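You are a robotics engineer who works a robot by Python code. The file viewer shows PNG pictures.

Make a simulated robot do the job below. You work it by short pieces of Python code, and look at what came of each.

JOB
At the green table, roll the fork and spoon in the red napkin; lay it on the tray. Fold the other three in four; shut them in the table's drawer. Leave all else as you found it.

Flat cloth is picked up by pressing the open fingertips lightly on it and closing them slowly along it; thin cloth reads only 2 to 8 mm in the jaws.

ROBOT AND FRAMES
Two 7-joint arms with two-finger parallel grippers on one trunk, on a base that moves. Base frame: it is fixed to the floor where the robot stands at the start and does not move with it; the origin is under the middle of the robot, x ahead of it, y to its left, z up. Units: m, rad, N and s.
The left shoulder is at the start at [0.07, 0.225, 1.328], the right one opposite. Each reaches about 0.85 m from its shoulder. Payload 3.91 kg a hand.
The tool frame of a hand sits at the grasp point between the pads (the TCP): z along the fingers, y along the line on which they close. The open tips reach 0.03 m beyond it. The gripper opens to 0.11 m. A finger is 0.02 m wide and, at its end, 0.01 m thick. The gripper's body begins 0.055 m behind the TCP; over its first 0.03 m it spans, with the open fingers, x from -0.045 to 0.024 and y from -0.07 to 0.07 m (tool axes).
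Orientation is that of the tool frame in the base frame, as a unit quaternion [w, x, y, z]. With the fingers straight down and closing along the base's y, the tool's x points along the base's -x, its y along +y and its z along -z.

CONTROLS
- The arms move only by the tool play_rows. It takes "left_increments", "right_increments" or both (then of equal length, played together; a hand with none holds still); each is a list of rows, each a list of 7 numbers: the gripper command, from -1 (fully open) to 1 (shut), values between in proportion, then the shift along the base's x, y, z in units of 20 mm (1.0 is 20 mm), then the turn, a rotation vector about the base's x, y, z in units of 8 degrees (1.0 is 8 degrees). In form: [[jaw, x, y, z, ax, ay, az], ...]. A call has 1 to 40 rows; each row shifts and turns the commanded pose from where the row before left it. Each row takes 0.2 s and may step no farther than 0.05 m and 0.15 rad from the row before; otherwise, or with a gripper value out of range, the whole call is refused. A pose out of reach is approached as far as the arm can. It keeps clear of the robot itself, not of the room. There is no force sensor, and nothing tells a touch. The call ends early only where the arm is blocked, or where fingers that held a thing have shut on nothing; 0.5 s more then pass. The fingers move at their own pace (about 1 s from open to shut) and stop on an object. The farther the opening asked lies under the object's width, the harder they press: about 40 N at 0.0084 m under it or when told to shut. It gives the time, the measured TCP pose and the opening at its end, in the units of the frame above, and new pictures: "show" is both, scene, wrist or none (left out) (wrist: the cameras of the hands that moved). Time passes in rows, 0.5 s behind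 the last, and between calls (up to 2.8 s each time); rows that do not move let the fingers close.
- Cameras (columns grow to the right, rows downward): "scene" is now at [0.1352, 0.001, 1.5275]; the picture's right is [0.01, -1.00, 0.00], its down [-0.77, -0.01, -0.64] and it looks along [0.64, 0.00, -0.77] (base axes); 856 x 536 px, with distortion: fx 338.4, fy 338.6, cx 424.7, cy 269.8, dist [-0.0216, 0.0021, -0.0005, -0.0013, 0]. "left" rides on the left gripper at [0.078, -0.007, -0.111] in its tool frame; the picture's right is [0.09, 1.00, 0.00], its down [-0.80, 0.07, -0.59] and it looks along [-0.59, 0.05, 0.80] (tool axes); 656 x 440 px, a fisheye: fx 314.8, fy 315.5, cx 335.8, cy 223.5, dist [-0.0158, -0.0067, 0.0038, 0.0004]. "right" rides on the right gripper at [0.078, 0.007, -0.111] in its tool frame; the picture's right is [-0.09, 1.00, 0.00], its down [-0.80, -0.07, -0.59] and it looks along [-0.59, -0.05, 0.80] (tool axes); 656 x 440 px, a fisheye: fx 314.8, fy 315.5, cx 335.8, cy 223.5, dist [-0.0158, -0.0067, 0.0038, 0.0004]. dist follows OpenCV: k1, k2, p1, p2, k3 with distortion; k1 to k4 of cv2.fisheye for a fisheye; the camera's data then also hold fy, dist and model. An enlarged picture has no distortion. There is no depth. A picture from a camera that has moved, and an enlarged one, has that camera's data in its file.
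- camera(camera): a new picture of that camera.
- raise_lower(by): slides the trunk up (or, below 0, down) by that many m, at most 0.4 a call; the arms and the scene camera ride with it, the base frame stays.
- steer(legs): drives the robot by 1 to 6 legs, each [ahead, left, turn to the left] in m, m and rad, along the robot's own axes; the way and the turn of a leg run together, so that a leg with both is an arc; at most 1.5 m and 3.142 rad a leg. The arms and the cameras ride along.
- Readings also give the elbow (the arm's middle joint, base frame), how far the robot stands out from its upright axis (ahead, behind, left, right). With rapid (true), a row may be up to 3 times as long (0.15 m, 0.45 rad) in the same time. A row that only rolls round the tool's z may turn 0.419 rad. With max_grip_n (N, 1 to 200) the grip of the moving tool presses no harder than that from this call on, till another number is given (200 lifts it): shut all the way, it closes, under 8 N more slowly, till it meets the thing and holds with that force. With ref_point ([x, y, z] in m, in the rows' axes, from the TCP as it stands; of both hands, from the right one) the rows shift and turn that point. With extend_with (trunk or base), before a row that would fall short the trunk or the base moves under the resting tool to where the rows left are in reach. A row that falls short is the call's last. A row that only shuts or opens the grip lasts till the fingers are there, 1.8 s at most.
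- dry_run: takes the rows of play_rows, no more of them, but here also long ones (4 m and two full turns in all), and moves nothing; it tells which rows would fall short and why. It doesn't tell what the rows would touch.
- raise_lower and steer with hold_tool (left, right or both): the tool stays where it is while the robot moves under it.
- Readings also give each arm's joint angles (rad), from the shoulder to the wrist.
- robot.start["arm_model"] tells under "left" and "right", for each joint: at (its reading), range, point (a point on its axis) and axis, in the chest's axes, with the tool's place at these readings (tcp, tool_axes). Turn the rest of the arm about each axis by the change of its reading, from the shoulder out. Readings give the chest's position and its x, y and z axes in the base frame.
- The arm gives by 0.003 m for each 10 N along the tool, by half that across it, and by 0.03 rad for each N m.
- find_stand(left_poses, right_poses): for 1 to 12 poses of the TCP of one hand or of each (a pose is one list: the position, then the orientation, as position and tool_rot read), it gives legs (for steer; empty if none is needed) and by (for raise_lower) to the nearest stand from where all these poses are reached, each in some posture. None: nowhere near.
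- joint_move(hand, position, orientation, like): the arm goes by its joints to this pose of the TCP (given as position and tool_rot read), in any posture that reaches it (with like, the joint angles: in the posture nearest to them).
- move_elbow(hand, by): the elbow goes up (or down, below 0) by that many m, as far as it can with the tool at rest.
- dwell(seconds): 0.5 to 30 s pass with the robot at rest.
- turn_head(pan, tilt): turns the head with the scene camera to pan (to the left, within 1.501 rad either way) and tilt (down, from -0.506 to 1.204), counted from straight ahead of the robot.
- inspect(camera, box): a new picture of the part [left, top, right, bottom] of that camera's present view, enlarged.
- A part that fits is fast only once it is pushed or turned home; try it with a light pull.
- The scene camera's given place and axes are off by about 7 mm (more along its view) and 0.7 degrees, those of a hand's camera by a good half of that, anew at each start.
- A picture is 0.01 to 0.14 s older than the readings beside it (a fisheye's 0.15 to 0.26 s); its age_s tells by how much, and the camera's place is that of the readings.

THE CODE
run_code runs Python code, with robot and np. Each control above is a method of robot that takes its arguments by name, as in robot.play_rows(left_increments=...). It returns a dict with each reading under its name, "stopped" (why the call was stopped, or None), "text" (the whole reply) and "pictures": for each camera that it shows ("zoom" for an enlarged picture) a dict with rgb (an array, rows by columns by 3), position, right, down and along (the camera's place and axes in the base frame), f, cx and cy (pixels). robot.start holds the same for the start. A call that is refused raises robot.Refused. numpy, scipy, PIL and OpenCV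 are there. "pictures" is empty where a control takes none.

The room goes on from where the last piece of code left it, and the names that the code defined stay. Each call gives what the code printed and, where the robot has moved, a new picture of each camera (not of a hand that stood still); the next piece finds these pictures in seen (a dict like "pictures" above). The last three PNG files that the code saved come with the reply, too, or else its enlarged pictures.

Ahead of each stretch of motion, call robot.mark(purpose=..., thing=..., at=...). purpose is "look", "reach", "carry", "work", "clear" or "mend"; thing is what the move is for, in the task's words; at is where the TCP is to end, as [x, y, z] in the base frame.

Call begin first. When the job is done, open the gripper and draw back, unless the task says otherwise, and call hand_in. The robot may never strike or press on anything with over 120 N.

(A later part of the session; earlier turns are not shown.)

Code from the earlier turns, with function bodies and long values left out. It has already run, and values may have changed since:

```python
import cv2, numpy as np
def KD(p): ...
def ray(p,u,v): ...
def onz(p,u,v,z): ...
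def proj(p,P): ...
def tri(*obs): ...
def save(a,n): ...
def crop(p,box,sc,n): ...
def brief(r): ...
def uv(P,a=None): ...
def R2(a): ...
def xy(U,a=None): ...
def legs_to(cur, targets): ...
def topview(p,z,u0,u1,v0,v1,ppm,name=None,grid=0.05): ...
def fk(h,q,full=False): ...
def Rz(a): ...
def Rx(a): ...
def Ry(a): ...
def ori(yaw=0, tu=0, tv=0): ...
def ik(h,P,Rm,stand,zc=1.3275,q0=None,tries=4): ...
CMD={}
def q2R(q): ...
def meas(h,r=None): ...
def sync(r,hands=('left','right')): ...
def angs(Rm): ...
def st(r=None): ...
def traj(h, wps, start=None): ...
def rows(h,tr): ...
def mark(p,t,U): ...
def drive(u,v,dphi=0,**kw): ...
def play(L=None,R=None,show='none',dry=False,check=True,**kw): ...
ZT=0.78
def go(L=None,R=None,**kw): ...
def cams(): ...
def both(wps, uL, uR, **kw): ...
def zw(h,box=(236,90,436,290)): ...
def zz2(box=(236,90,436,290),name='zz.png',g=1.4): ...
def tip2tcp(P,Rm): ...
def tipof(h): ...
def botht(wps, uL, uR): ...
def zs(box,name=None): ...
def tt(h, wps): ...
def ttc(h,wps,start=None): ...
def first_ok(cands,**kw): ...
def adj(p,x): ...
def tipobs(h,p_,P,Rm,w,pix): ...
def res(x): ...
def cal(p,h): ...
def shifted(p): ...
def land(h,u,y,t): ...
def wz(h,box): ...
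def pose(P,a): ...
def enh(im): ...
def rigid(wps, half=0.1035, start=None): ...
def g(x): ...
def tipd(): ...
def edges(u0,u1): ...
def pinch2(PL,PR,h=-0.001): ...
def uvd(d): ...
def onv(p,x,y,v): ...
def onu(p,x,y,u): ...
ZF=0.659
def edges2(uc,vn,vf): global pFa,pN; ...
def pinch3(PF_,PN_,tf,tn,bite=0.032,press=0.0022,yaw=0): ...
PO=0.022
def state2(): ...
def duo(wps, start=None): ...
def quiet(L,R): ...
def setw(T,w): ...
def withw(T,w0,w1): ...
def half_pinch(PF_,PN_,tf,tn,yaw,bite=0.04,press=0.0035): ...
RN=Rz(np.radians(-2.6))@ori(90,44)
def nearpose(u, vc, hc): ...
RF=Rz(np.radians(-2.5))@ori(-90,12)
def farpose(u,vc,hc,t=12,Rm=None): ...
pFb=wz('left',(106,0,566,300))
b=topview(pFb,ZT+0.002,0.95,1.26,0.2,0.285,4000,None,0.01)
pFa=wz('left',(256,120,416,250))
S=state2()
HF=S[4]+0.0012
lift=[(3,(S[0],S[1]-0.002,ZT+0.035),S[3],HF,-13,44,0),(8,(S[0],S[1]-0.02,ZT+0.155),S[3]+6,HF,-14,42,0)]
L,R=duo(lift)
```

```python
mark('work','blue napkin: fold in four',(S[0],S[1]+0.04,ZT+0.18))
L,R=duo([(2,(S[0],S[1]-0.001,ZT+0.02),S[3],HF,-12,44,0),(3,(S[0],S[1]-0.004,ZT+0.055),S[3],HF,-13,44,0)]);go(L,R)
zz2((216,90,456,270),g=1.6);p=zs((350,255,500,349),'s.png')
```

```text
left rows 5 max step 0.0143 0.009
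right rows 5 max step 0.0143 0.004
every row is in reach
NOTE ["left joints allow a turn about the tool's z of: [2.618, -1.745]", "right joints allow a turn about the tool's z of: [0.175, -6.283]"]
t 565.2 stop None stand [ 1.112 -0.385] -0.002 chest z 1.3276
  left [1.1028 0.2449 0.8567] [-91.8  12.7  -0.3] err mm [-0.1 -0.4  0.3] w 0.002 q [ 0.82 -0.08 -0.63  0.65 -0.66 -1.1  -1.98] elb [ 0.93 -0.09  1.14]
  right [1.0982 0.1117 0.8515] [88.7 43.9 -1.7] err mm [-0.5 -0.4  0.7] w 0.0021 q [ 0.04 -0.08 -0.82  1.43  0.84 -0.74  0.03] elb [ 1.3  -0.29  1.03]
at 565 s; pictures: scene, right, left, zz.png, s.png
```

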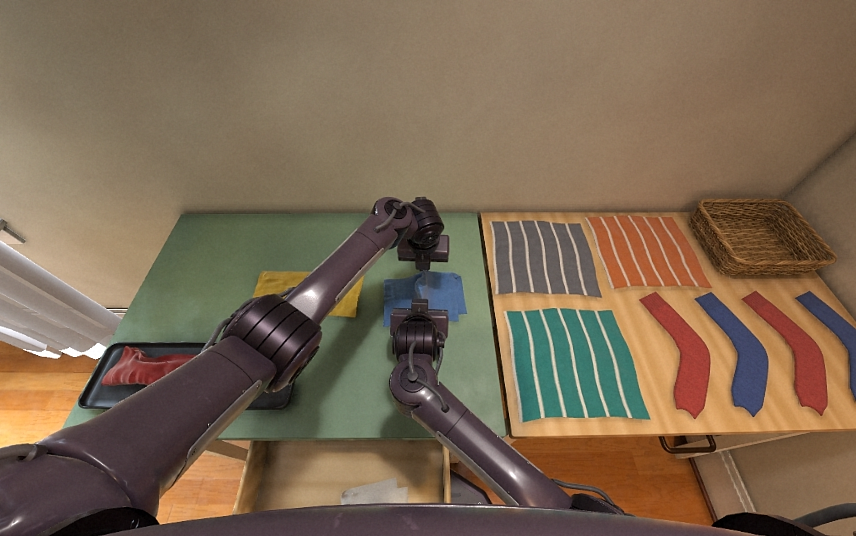

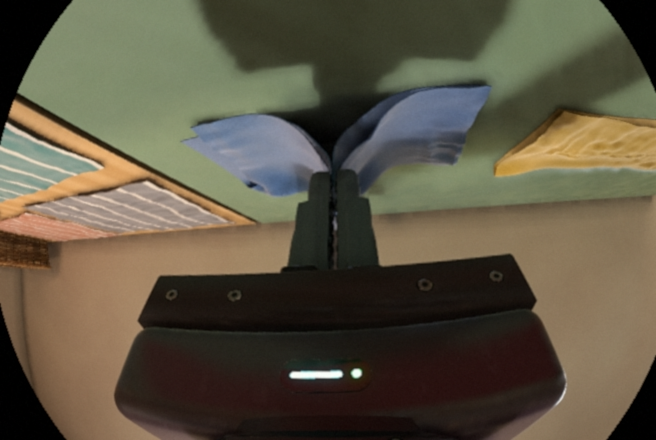

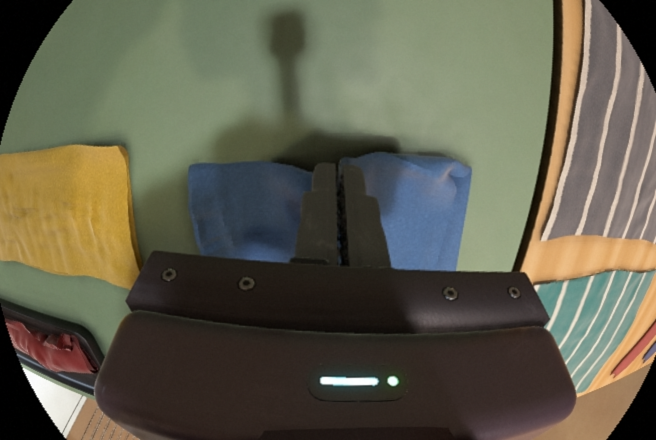

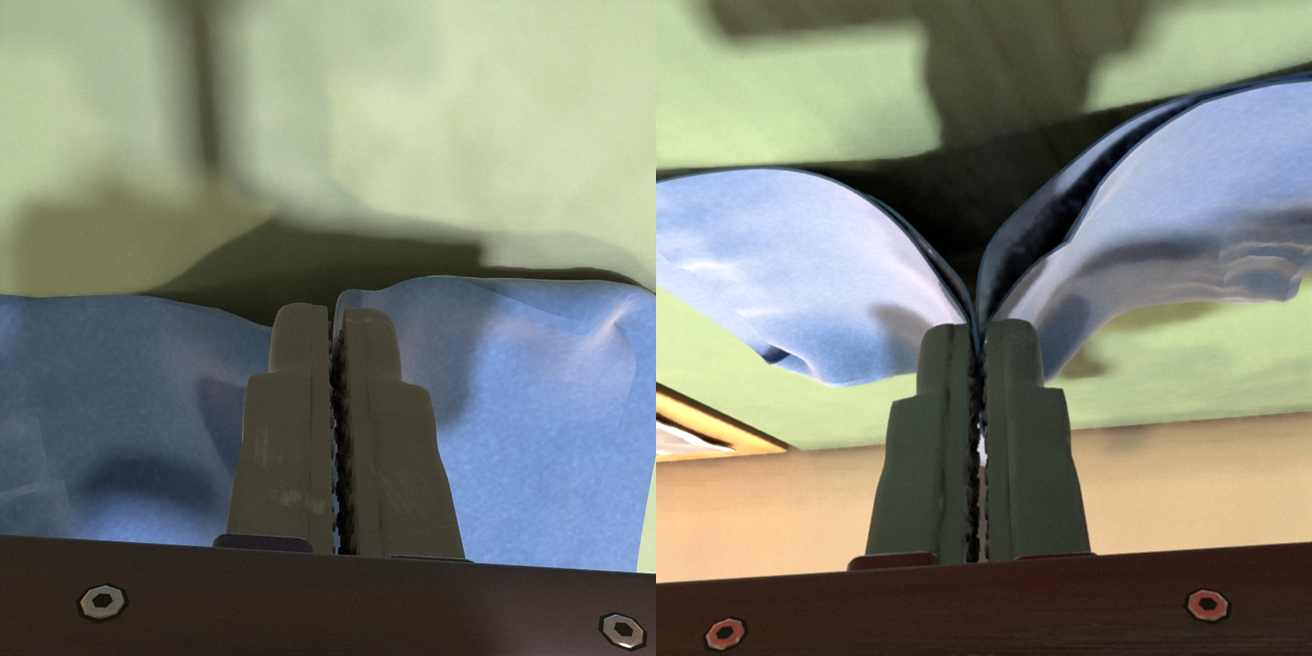

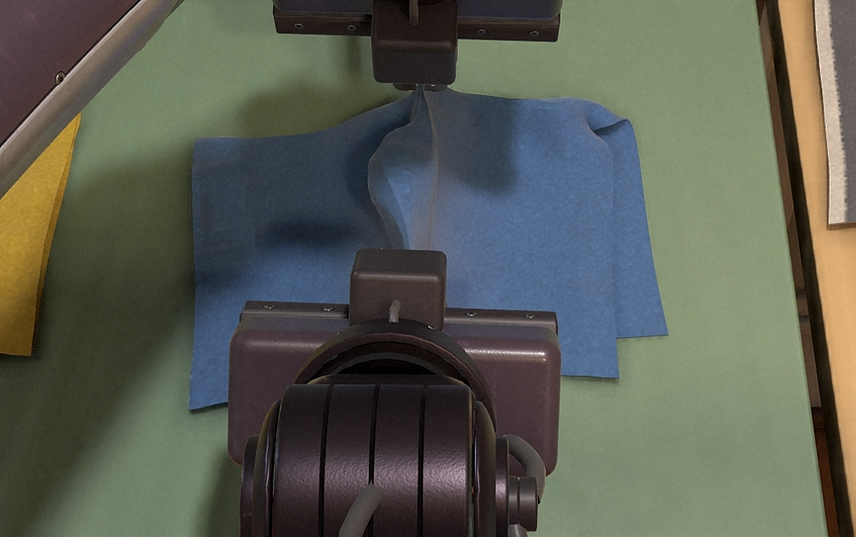

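```python
L,R=duo([(6,(S[0],S[1]-0.02,ZT+0.158),S[3]+5,HF+0.0005,-14,43,0)]);go(L,R)
zz2((136,40,536,310),g=1.6);p=zs((350,235,500,329),'s.png')
```

```text
left rows 6 max step 0.0174 0.015
right rows 6 max step 0.0175 0.015
every row is in reach
NOTE ["left joints allow a turn about the tool's z of: [2.967, -3.142]", "right joints allow a turn about the tool's z of: [0.349, -6.283]"]
t 566.8 stop None stand [ 1.112 -0.385] -0.002 chest z 1.3276
  left [1.0979 0.2276 0.9602] [-86.7  14.    0.5] err mm [ 0.  -1.8  0.9] w 0.002 q [ 0.71 -0.1  -0.36  1.05 -0.97 -1.5  -1.75] elb [ 0.93 -0.11  1.12]
  right [1.1051 0.0949 0.9551] [92.5 43.   2. ] err mm [-0.4 -1.1  1. ] w 0.0021 q [ 0.09  0.   -0.92  1.78  1.1  -1.02 -0.29] elb [ 1.32 -0.28  1.03]
at 568 s; pictures: scene, right, left, zz.png, s.png
```

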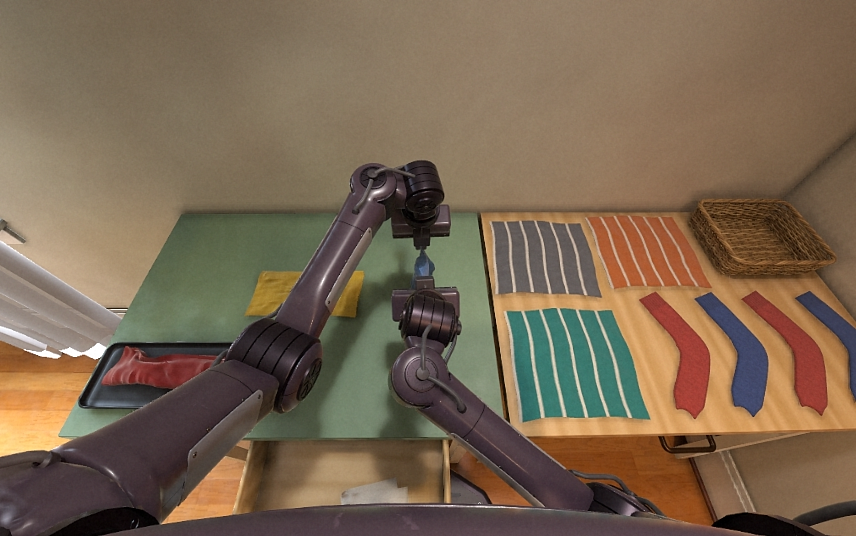

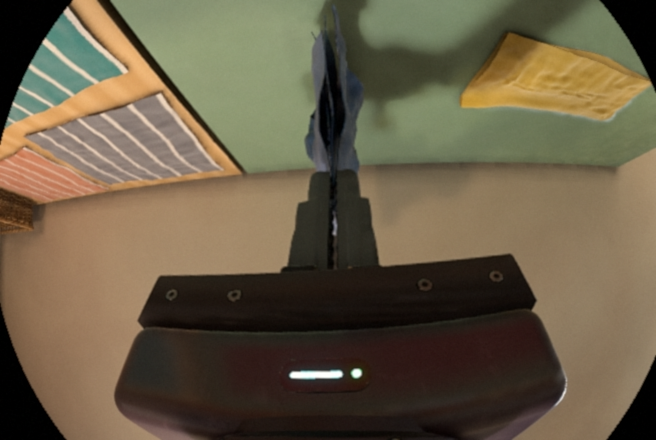

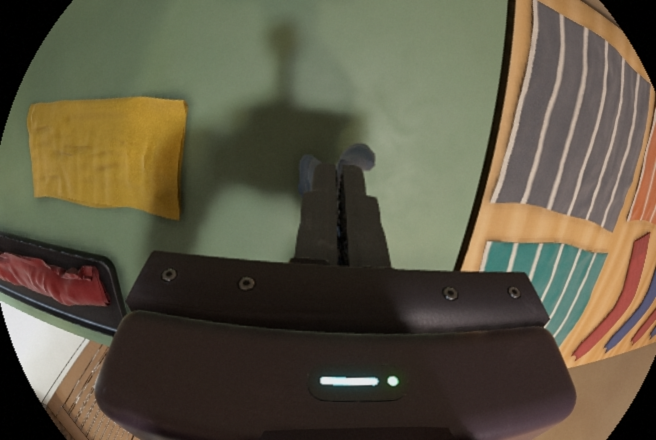

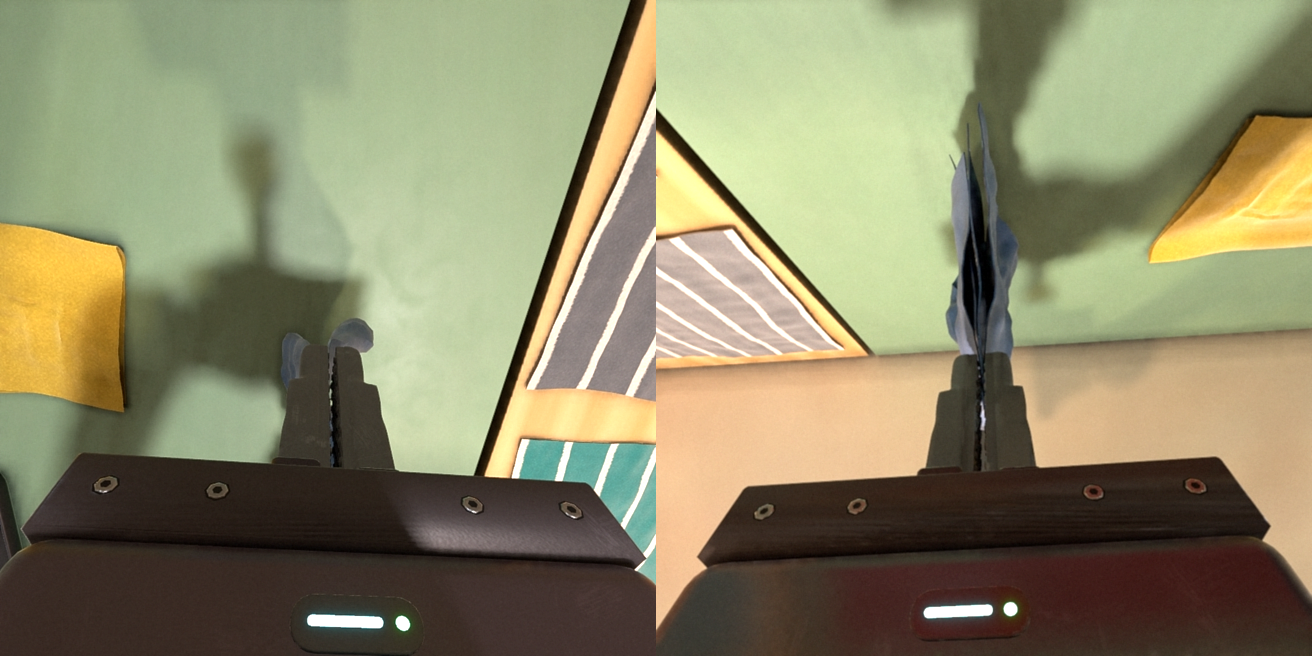

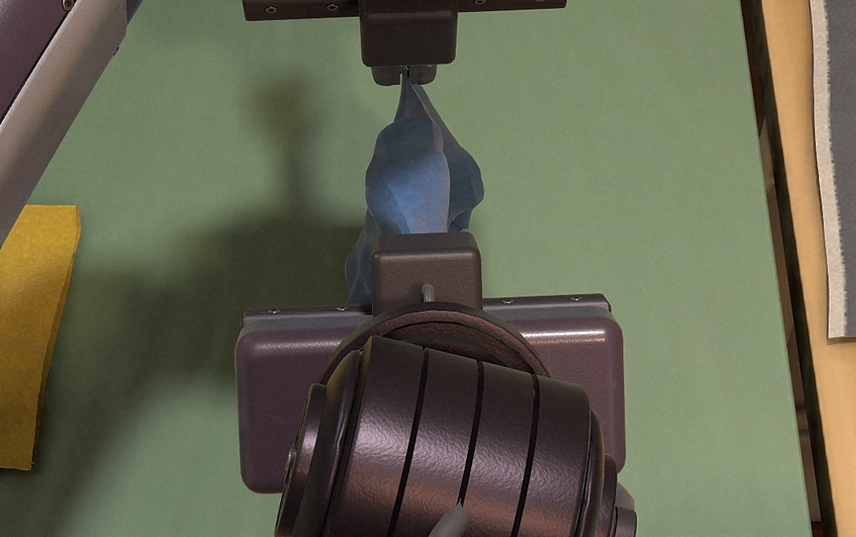

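```python
mark('carry','blue napkin, folded in four, into the drawer',(0.79,-0.285,0.70))
r=drive(0.885,-0.49,0.0)
HF=HF+0.0005
ok=None
for (u1,aL,aR,t),(bL,bR) in [((0.87,-10,36,12),(-10,32)),((0.87,-8,34,18),(-8,30)),((0.86,-6,32,16),(-6,28)),((0.87,-6,30,18),(-2,24))]:
    turn=[(7,(u1,-0.05,ZT+0.16),-45,HF,aL,aR,t),(7,(0.852,-0.165,ZT+0.125),0,HF,bL,bR,18),(4,(0.852,-0.156,ZF+0.165),0,HF,bL,bR,18)]
    down=[(2,(0.852,-0.154,ZF+0.139),0,HF,bL,bR,18),(4,(0.852,-0.194,ZF+0.110),0,HF,bL,bR,16),(5,(0.852,-0.245,ZF+0.06),0,HF,bL,bR,11),(4,(0.852,-0.285,ZF+0.024),0,HF,bL,bR,6)]
    L,R=duo(turn+down);tx=quiet(L,R);print((u1,aL,aR,t,bL,bR),tx[:400])
    if 'every row' in tx: ok=True;break
if ok:
    L,R=duo(turn);go(L,R)
    zz2((136,40,536,310),g=1.4);p=zs((310,350,490,463),'s.png')
```

```text
t 570.7 stop None stand [ 0.888 -0.49 ] -0.004 chest z 1.3276
  left [0.866  0.1241 0.9598] [-86.6  14.    0.5] err mm [0. 0. 0.] w 0.002 q [ 0.71 -0.1  -0.36  1.05 -0.97 -1.5  -1.75] elb [ 0.7  -0.21  1.12]
  right [ 0.8742 -0.0084  0.9545] [92.5 42.8  2.1] err mm [0. 0. 0.] w 0.0021 q [ 0.09  0.   -0.92  1.77  1.1  -1.02 -0.29] elb [ 1.09 -0.38  1.03]
(0.87, -10, 36, 12, -10, 32) every row is in reach
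left rows 18 max step 0.0313 0.151
right rows 18 max step 0.0261 0.148
every row is in reach
left rows 18 max step 0.0313 0.151
NOTE ["left joints allow a turn about the tool's z of: [3.665, -4.538]", "right joints allow a turn about the tool's z of: [1.92, -3.142]"]
t 577.6 stop None stand [ 0.888 -0.49 ] -0.004 chest z 1.3277
  left [ 0.7936 -0.1623  0.8446] [-0.1 17.9 10. ] err mm [-0.3  0.4 -0. ] w 0.002 q [ 0.12  0.59 -1.13  1.97  0.14 -1.52 -0.5 ] elb [ 0.51 -0.38  1.07]
  right [ 0.9258 -0.1623  0.842 ] [180.   17.8  32.1] err mm [ 0.2 -0.6  0.3] w 0.0021 q [-0.28  0.47 -0.44  1.94 -0.73 -0.69 -0.31] elb [ 1.24 -0.48  1.06]
at 578 s; pictures: scene, right, left, zz.png, s.png
```

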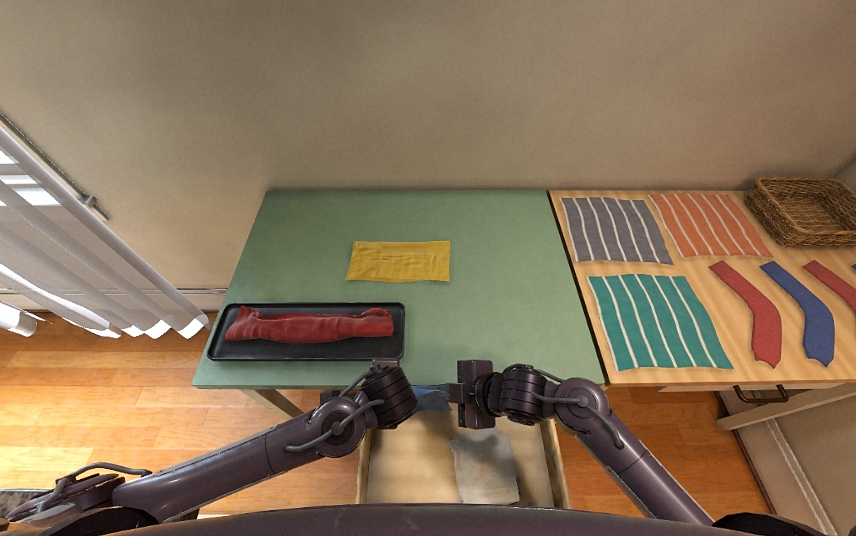

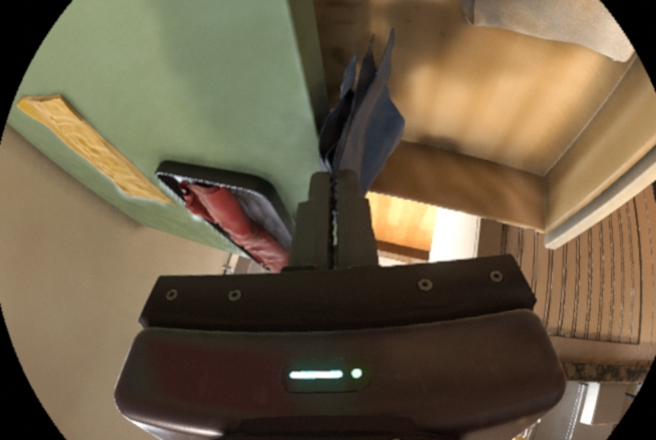

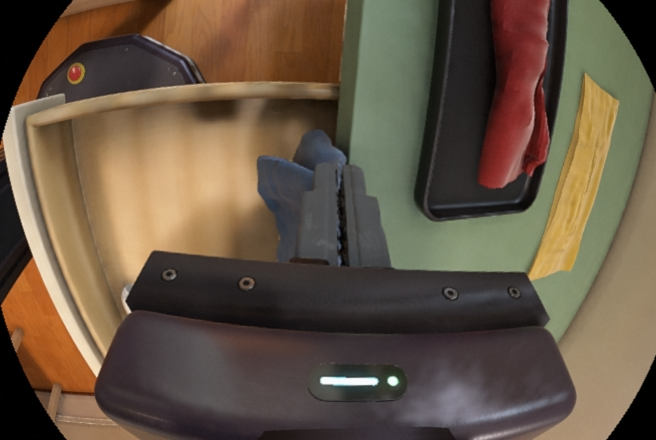

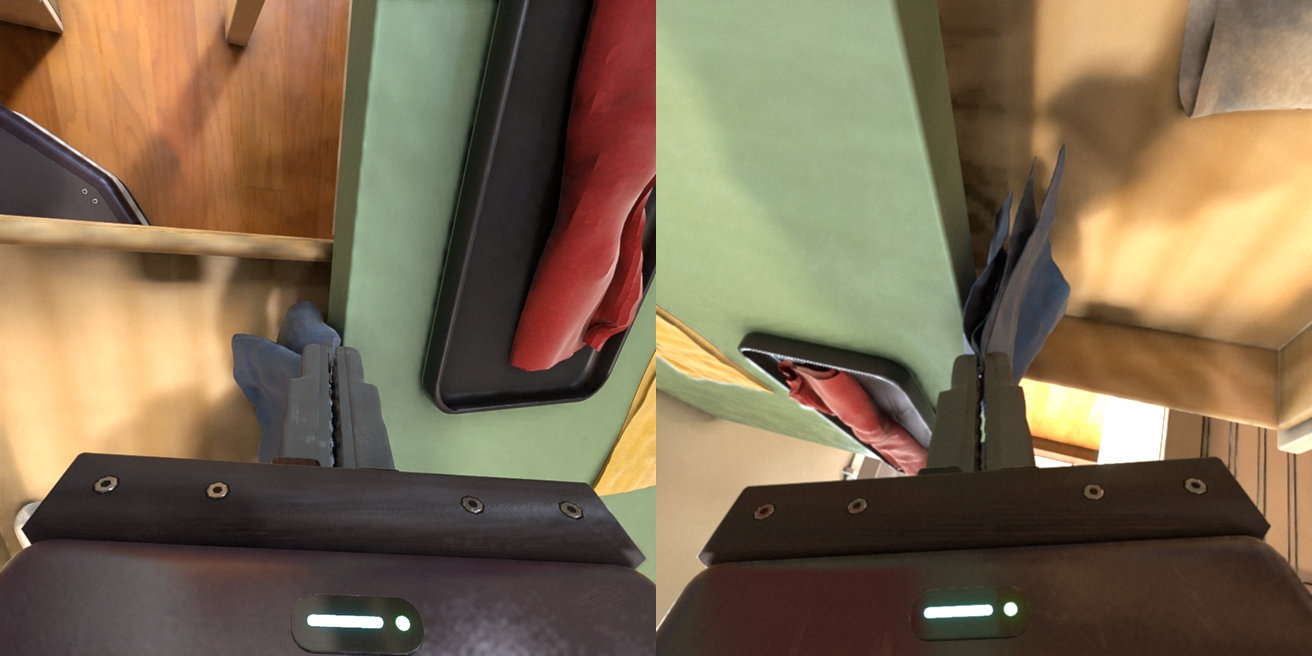

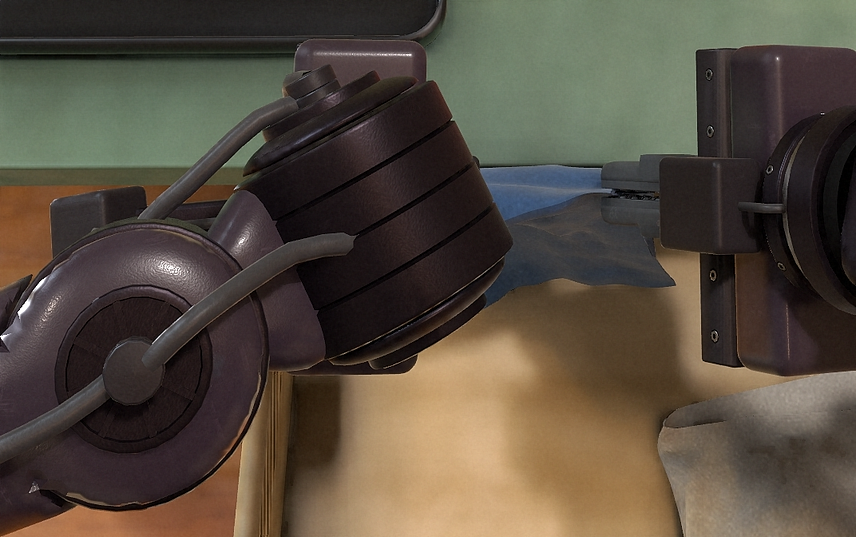

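```python
uc=0.849
down=[(2,(uc,-0.154,ZF+0.141),0,HF,bL,bR,18),(4,(uc,-0.194,ZF+0.112),0,HF,bL,bR,16),(5,(uc,-0.245,ZF+0.06),0,HF,bL,bR,11),(4,(uc,-0.285,ZF+0.024),0,HF,bL,bR,6)]
L,R=duo(down);go(L,R)
zz2((136,40,536,310),g=1.4);p=zs((330,385,510,498),'s.png')
```

```text
left rows 15 max step 0.0147 0.023
right rows 15 max step 0.0148 0.023
every row is in reach
NOTE ["left joints allow a turn about the tool's z of: [4.712, -2.967]", "right joints allow a turn about the tool's z of: [1.92, -3.665]"]
t 581.8 stop None stand [ 0.888 -0.49 ] -0.004 chest z 1.3274
  left [ 0.7907 -0.2873  0.7053] [-0.2  6.1 10. ] err mm [-0.2 -0.   0.8] w 0.002 q [-0.05  0.52 -1.24  1.65  0.12 -1.28 -0.4 ] elb [ 0.53 -0.43  1.06]
  right [ 0.9222 -0.288   0.7022] [179.8   6.   32.3] err mm [-0.5 -1.1  0.6] w 0.0021 q [-0.41  0.42 -0.58  1.59 -0.51 -0.49 -0.52] elb [ 1.22 -0.52  1.07]
at 582 s; pictures: scene, right, left, zz.png, s.png
```

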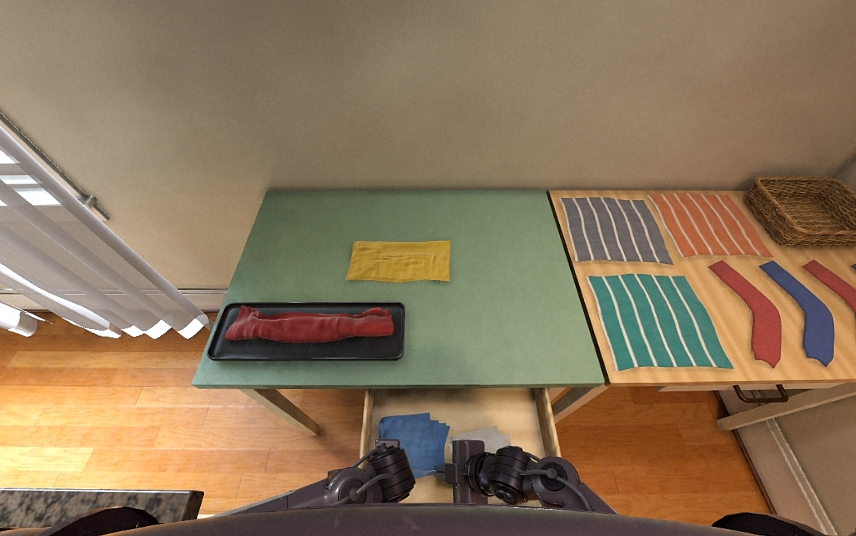

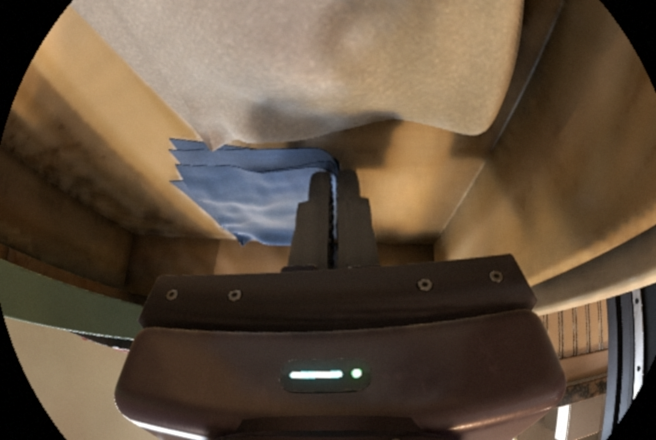

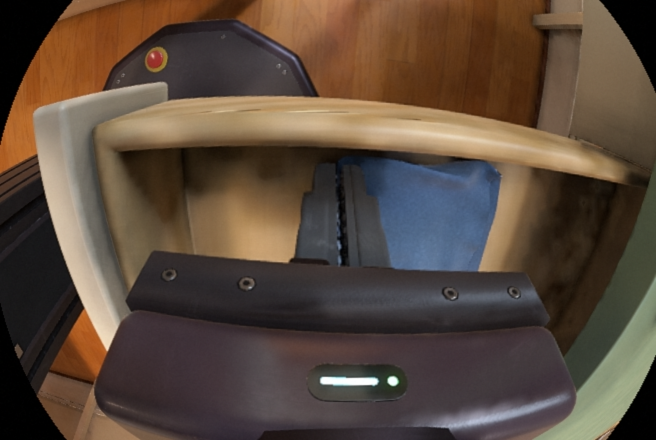

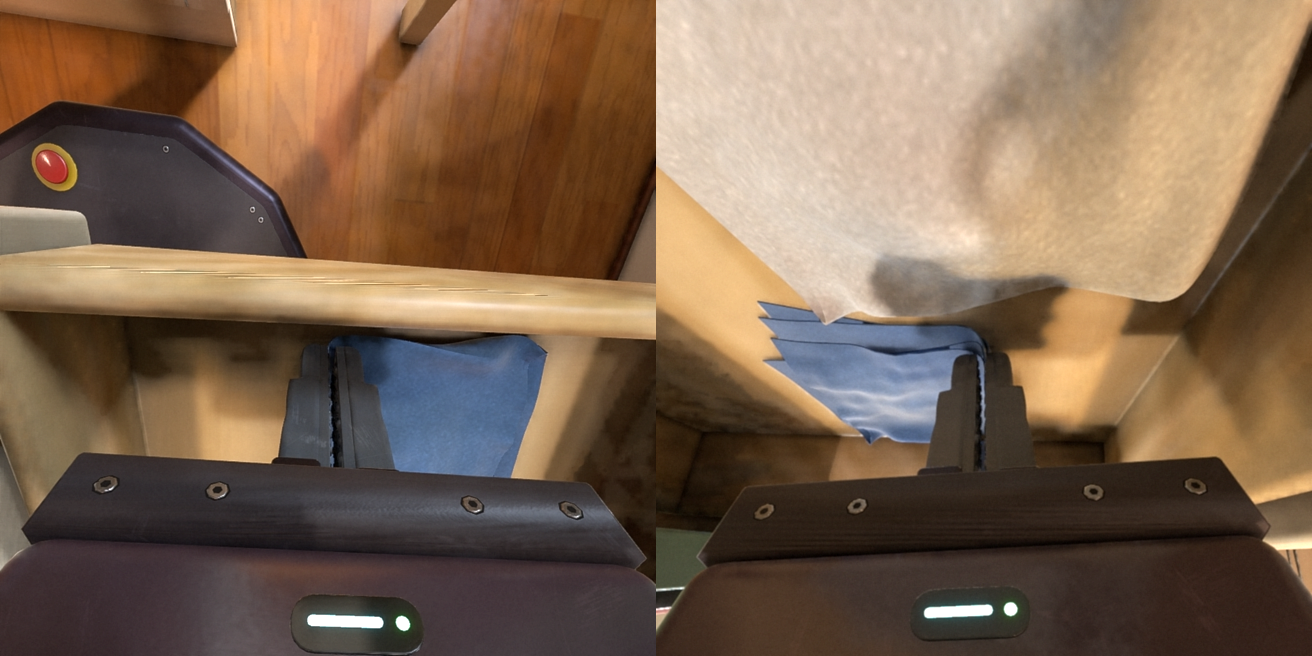

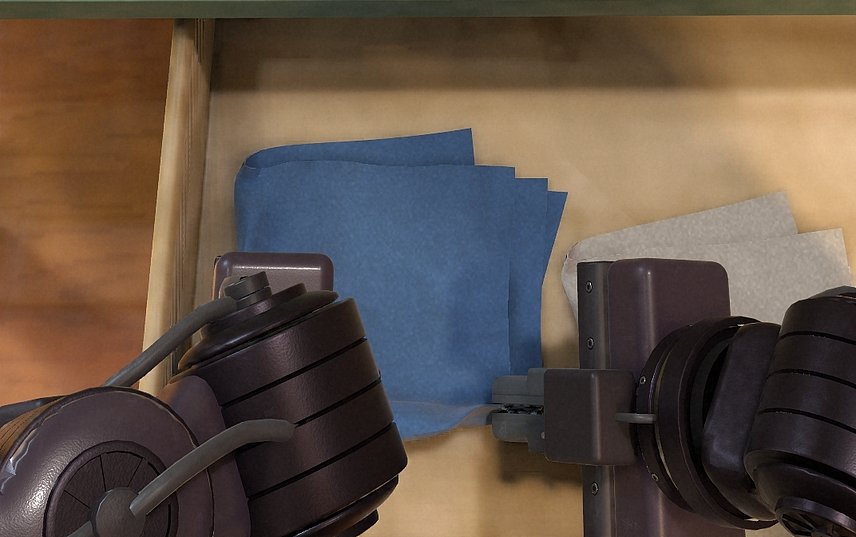

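```python
mark('clear','blue napkin in the drawer',(0.79,-0.30,0.87))
L,R=duo([(2,(uc,-0.286,ZF+0.019),0,HF-0.001,bL,bR-2,6)]);go(L,R)
L,R=duo([(3,(uc,-0.292,ZF+0.032),0,HF,bL,bR-5,2),(3,(uc,-0.306,ZF+0.048),0,HF+0.002,bL+2,bR-8,0),(6,(uc+0.01,-0.28,ZF+0.18),0,HF+0.014,0,20,8)])
L=[[CMD['left'][0],CMD['left'][1],0.018]]+setw(L,0.018);R=[[CMD['right'][0],CMD['right'][1],0.018]]+setw(R,0.018)
go(L,R)
zz2((136,0,536,270),g=1.3);p=shifted(zs((360,400,530,506),'s.png'));topview(p,ZF+0.005,0.75,1.11,-0.37,-0.14,2800,'c.png',0.02)
```

```text
left rows 2 max step 0.0026 0.0
right rows 2 max step 0.0025 0.017
every row is in reach
NOTE ["left joints allow a turn about the tool's z of: [4.712, -2.967]", "right joints allow a turn about the tool's z of: [1.745, -3.665]"]
t 582.6 stop None stand [ 0.888 -0.49 ] -0.004 chest z 1.3276
  left [ 0.7921 -0.2874  0.703 ] [-0.2  6.2  9.9] err mm [0.2 0.9 3.5] w 0.002 q [-0.04  0.51 -1.24  1.64  0.12 -1.27 -0.4 ] elb [ 0.53 -0.42  1.06]
  right [ 0.9212 -0.2884  0.6982] [-180.     5.9   30.4] err mm [ 0.2 -0.4  1.3] w 0.0021 q [-0.4   0.41 -0.6   1.58 -0.48 -0.52 -0.53] elb [ 1.22 -0.52  1.06]
left rows 13 max step 0.0326 0.052
right rows 13 max step 0.0331 0.044
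every row is in reach
NOTE ["left joints allow a turn about the tool's z of: [3.665, -4.712]", "right joints allow a turn about the tool's z of: [2.094, -4.014]"]
t 586.5 stop None stand [ 0.888 -0.49 ] -0.004 chest z 1.3276
  left [ 0.7821 -0.2824  0.8616] [ 0.   7.8 -0. ] err mm [-0.9  0.7  0.8] w 0.018 q [-0.38  0.7  -0.83  2.26 -0.07 -1.42 -0.47] elb [ 0.48 -0.5   1.1 ]
  right [ 0.9429 -0.284   0.8596] [-180.     7.8   20.1] err mm [ 0.4 -1.2  0.1] w 0.0181 q [-0.58  0.54 -0.48  2.22 -0.64 -1.04 -0.26] elb [ 1.25 -0.55  1.1 ]
at 587 s; pictures: scene, right, left, zz.png, s.png, c.png
```

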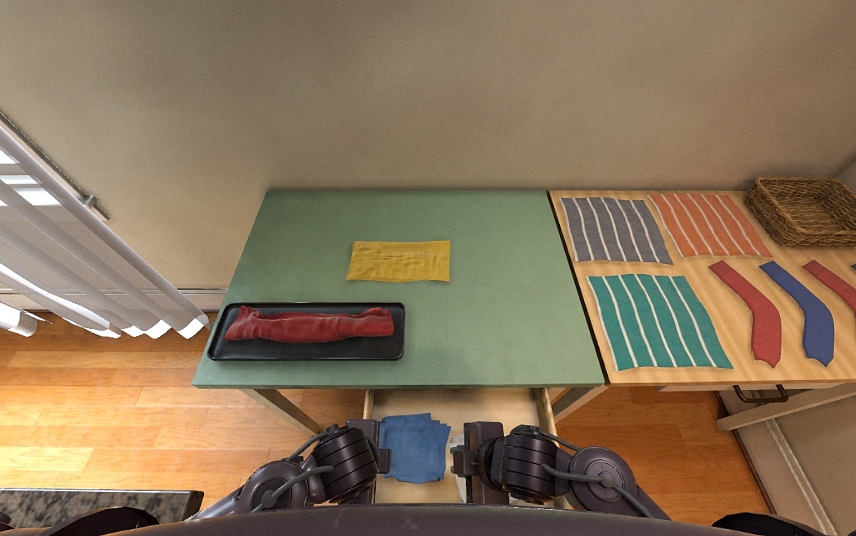

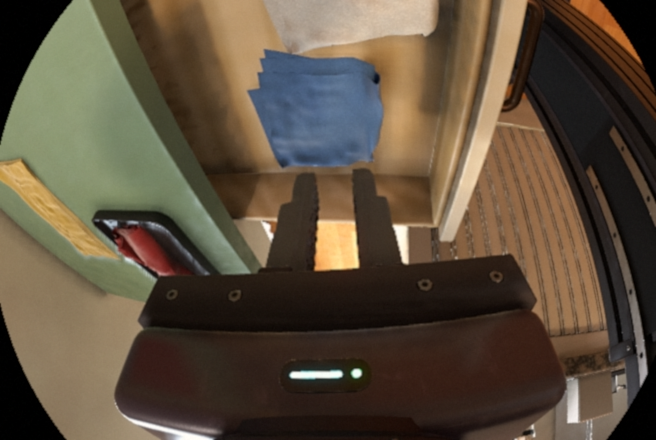

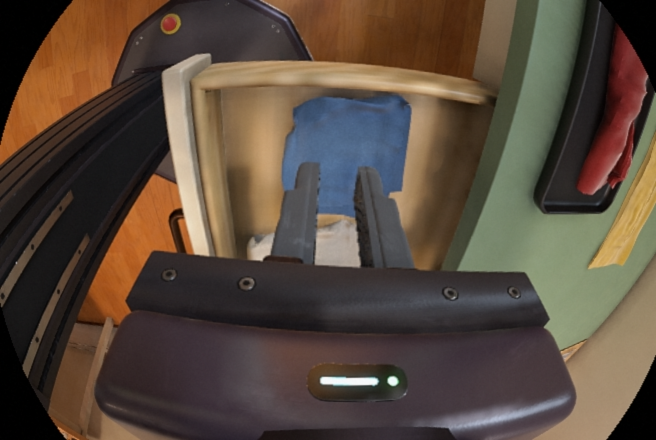

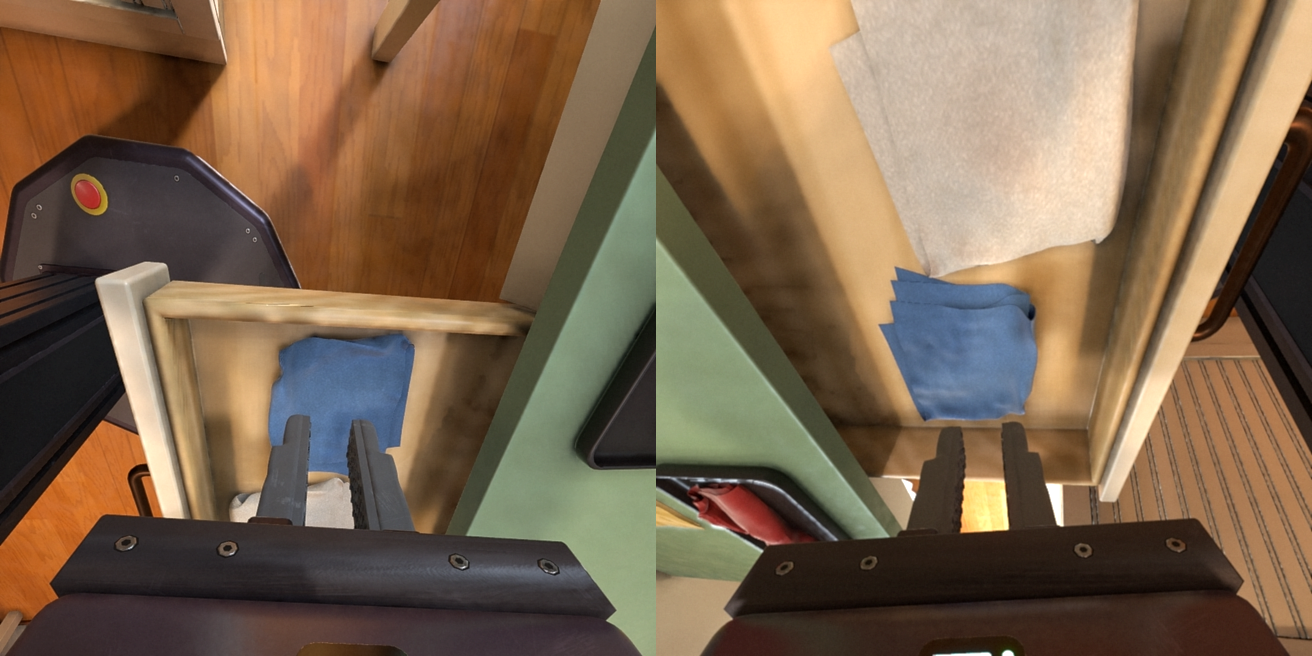

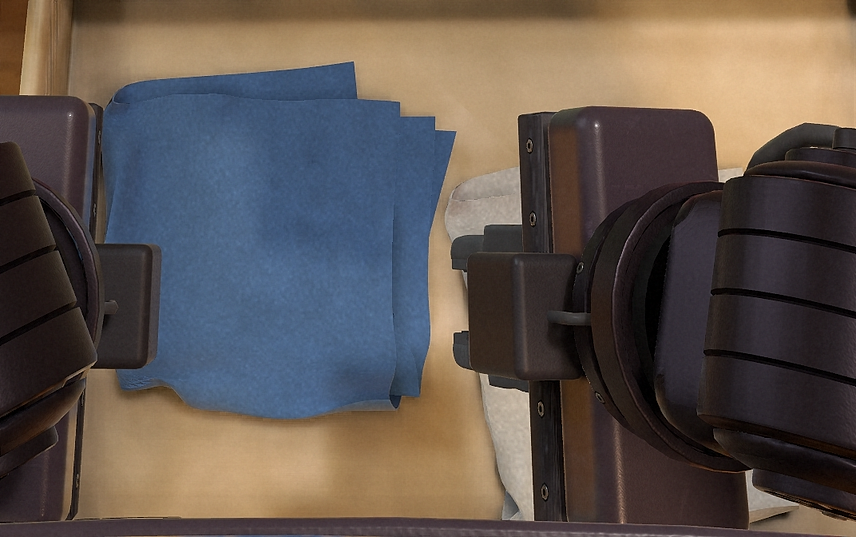

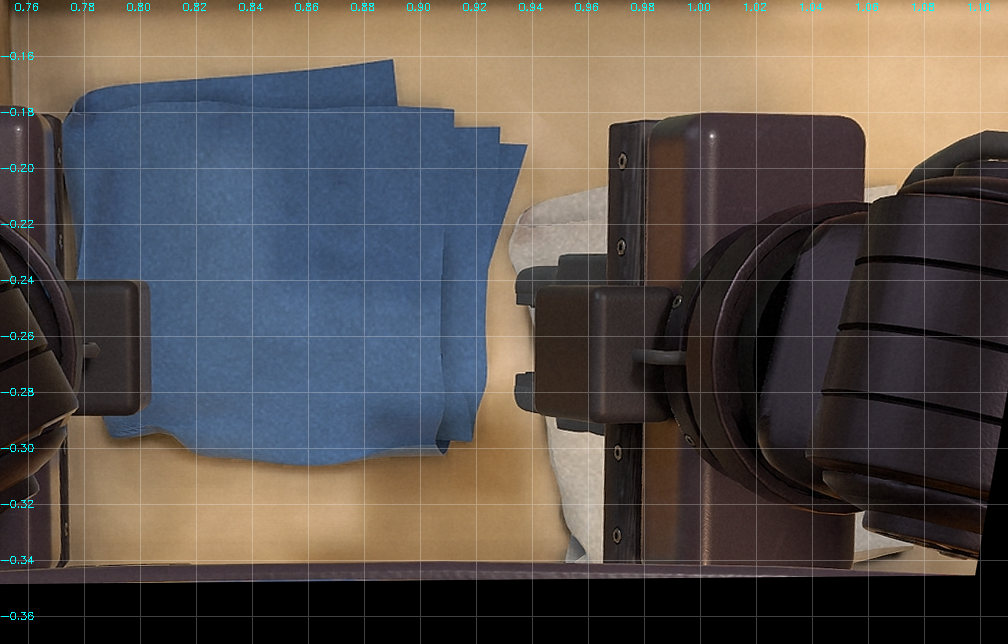

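```python
import inspect as _ins
print(st())
r=robot.camera(camera='scene')
print(r['text'][:1500])
```

```text
t 586.5 stop None stand [ 0.888 -0.49 ] -0.004 chest z 1.3276
  left [ 0.7821 -0.2824  0.8616] [ 0.   7.8 -0. ] err mm [-0.9  0.7  0.8] w 0.018 q [-0.38  0.7  -0.83  2.26 -0.07 -1.42 -0.47] elb [ 0.48 -0.5   1.1 ]
  right [ 0.9429 -0.284   0.8596] [-180.     7.8   20.1] err mm [ 0.4 -1.2  0.1] w 0.0181 q [-0.58  0.54 -0.48  2.22 -0.64 -1.04 -0.26] elb [ 1.25 -0.55  1.1 ]
None
taken
at 587 s; pictures: none, as the robot has not moved
```

```python
import dis
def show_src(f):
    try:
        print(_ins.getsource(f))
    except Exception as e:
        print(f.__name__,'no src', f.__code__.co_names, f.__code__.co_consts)
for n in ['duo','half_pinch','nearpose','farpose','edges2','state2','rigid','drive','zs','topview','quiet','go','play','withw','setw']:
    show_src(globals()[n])
print(seen.keys(), r.keys())
```

```text
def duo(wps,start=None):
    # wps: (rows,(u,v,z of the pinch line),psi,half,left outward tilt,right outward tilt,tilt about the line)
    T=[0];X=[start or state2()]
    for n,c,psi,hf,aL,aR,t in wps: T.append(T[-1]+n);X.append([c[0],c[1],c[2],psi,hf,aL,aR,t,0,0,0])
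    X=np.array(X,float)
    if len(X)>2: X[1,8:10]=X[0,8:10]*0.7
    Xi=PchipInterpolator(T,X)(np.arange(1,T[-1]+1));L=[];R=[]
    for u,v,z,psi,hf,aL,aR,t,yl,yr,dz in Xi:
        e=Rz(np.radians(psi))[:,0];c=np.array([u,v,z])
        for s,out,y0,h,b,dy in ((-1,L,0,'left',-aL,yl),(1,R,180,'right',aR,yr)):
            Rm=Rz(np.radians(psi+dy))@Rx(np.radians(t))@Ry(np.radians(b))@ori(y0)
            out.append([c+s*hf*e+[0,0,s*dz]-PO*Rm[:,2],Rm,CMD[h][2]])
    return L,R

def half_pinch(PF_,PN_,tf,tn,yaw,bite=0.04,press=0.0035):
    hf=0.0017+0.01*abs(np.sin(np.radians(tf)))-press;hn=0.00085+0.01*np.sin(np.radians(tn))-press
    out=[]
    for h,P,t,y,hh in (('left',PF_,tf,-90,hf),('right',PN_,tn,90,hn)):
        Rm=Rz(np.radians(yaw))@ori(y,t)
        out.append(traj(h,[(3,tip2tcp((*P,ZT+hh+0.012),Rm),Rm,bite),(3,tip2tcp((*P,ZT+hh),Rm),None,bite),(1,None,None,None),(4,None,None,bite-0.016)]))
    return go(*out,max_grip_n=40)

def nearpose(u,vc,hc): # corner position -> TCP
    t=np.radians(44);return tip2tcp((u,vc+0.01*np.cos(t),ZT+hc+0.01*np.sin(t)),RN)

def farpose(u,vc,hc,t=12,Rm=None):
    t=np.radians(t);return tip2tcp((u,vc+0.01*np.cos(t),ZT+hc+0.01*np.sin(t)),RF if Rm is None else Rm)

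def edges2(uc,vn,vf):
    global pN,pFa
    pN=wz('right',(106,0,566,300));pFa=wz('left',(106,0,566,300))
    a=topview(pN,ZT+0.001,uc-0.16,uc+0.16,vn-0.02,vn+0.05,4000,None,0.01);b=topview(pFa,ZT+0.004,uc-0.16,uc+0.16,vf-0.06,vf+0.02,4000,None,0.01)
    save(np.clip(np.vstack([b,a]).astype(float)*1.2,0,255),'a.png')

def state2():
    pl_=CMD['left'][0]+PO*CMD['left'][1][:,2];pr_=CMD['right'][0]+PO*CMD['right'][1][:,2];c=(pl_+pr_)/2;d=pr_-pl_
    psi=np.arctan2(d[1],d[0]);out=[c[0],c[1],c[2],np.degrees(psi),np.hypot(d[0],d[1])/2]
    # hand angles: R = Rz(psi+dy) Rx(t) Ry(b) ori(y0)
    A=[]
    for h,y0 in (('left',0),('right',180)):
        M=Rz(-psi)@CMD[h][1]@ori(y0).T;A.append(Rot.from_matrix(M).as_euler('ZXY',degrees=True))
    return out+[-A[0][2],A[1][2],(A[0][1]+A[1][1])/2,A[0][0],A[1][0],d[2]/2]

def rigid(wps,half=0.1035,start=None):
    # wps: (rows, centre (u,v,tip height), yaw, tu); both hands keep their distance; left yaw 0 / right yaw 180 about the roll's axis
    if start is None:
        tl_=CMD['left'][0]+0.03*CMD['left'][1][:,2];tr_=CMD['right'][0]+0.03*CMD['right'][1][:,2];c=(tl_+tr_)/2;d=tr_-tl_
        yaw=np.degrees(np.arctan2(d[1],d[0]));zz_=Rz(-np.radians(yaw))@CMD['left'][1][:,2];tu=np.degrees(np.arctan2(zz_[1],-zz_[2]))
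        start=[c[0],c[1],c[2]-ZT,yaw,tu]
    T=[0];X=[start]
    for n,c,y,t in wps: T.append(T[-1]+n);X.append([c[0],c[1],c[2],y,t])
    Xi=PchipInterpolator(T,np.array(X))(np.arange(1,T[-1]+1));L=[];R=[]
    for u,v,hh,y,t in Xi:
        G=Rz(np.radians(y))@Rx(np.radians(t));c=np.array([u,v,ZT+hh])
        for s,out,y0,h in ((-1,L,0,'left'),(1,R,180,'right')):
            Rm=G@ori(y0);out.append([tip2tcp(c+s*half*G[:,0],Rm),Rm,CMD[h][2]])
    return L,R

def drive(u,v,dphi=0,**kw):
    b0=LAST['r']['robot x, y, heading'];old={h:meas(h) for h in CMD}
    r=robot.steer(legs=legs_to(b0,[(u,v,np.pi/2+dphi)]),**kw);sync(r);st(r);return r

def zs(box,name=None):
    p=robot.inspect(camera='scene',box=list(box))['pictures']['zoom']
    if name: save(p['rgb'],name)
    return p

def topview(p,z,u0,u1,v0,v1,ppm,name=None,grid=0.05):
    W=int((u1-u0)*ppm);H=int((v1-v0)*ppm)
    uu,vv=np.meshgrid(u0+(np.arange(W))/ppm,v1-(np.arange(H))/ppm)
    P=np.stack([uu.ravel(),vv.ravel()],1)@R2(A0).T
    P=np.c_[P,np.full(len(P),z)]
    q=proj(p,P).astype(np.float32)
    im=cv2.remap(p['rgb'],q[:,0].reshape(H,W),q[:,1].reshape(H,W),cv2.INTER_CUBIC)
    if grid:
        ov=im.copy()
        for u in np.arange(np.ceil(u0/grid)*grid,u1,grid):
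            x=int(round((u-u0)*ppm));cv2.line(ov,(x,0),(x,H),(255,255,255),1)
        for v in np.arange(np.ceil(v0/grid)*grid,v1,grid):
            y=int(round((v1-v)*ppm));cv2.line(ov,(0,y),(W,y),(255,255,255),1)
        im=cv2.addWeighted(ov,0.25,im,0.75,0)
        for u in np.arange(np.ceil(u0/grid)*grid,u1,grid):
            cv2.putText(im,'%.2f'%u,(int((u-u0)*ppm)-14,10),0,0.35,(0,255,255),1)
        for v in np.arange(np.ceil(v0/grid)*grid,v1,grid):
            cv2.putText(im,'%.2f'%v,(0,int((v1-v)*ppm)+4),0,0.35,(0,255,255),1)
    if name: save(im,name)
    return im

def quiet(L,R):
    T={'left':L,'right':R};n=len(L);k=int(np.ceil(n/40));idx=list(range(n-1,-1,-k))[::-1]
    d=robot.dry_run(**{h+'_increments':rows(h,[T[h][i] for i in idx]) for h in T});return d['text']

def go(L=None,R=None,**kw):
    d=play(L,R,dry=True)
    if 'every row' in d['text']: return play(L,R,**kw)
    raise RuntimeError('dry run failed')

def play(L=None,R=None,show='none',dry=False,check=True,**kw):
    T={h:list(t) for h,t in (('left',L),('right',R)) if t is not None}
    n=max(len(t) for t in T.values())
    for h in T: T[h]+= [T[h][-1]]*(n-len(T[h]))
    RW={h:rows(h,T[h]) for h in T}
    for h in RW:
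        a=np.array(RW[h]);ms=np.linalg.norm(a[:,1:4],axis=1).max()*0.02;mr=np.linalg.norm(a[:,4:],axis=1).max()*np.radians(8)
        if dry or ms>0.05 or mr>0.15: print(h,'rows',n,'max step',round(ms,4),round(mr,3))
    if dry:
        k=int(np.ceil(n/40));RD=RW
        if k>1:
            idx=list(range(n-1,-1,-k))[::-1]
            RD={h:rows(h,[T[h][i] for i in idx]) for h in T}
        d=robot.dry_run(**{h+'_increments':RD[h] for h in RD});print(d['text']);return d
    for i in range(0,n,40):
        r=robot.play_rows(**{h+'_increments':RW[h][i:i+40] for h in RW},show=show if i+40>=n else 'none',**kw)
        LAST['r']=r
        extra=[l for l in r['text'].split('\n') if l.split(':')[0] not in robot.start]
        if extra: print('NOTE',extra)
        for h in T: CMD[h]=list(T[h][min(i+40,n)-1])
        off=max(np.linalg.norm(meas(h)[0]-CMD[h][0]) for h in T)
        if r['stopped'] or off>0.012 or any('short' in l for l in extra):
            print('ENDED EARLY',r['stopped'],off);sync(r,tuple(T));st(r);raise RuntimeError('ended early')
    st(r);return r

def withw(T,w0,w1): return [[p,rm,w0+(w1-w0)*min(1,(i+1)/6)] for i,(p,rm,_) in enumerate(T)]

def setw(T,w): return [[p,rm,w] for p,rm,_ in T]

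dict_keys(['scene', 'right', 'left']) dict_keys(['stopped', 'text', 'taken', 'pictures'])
at 587 s; pictures: none, as the robot has not moved
```

```python
p=r['pictures']['scene'] if r['pictures'] else seen['scene']
save(p['rgb'],'s.png')
z=zs((180,40,520,253))
a=topview(z,ZT+0.002,0.6,1.0,0.05,0.35,2500,'t.png',0.02)
print(RN,RF,PO)
```

```text
[[-0.0326 -0.999   0.0315]
 [-0.7186  0.0454  0.6939]
 [-0.6947  0.     -0.7193]] [[ 0.0427  0.999   0.0091]
 [ 0.9772 -0.0436  0.2077]
 [ 0.2079  0.     -0.9781]] 0.022
at 587 s; pictures: s.png, t.png
```

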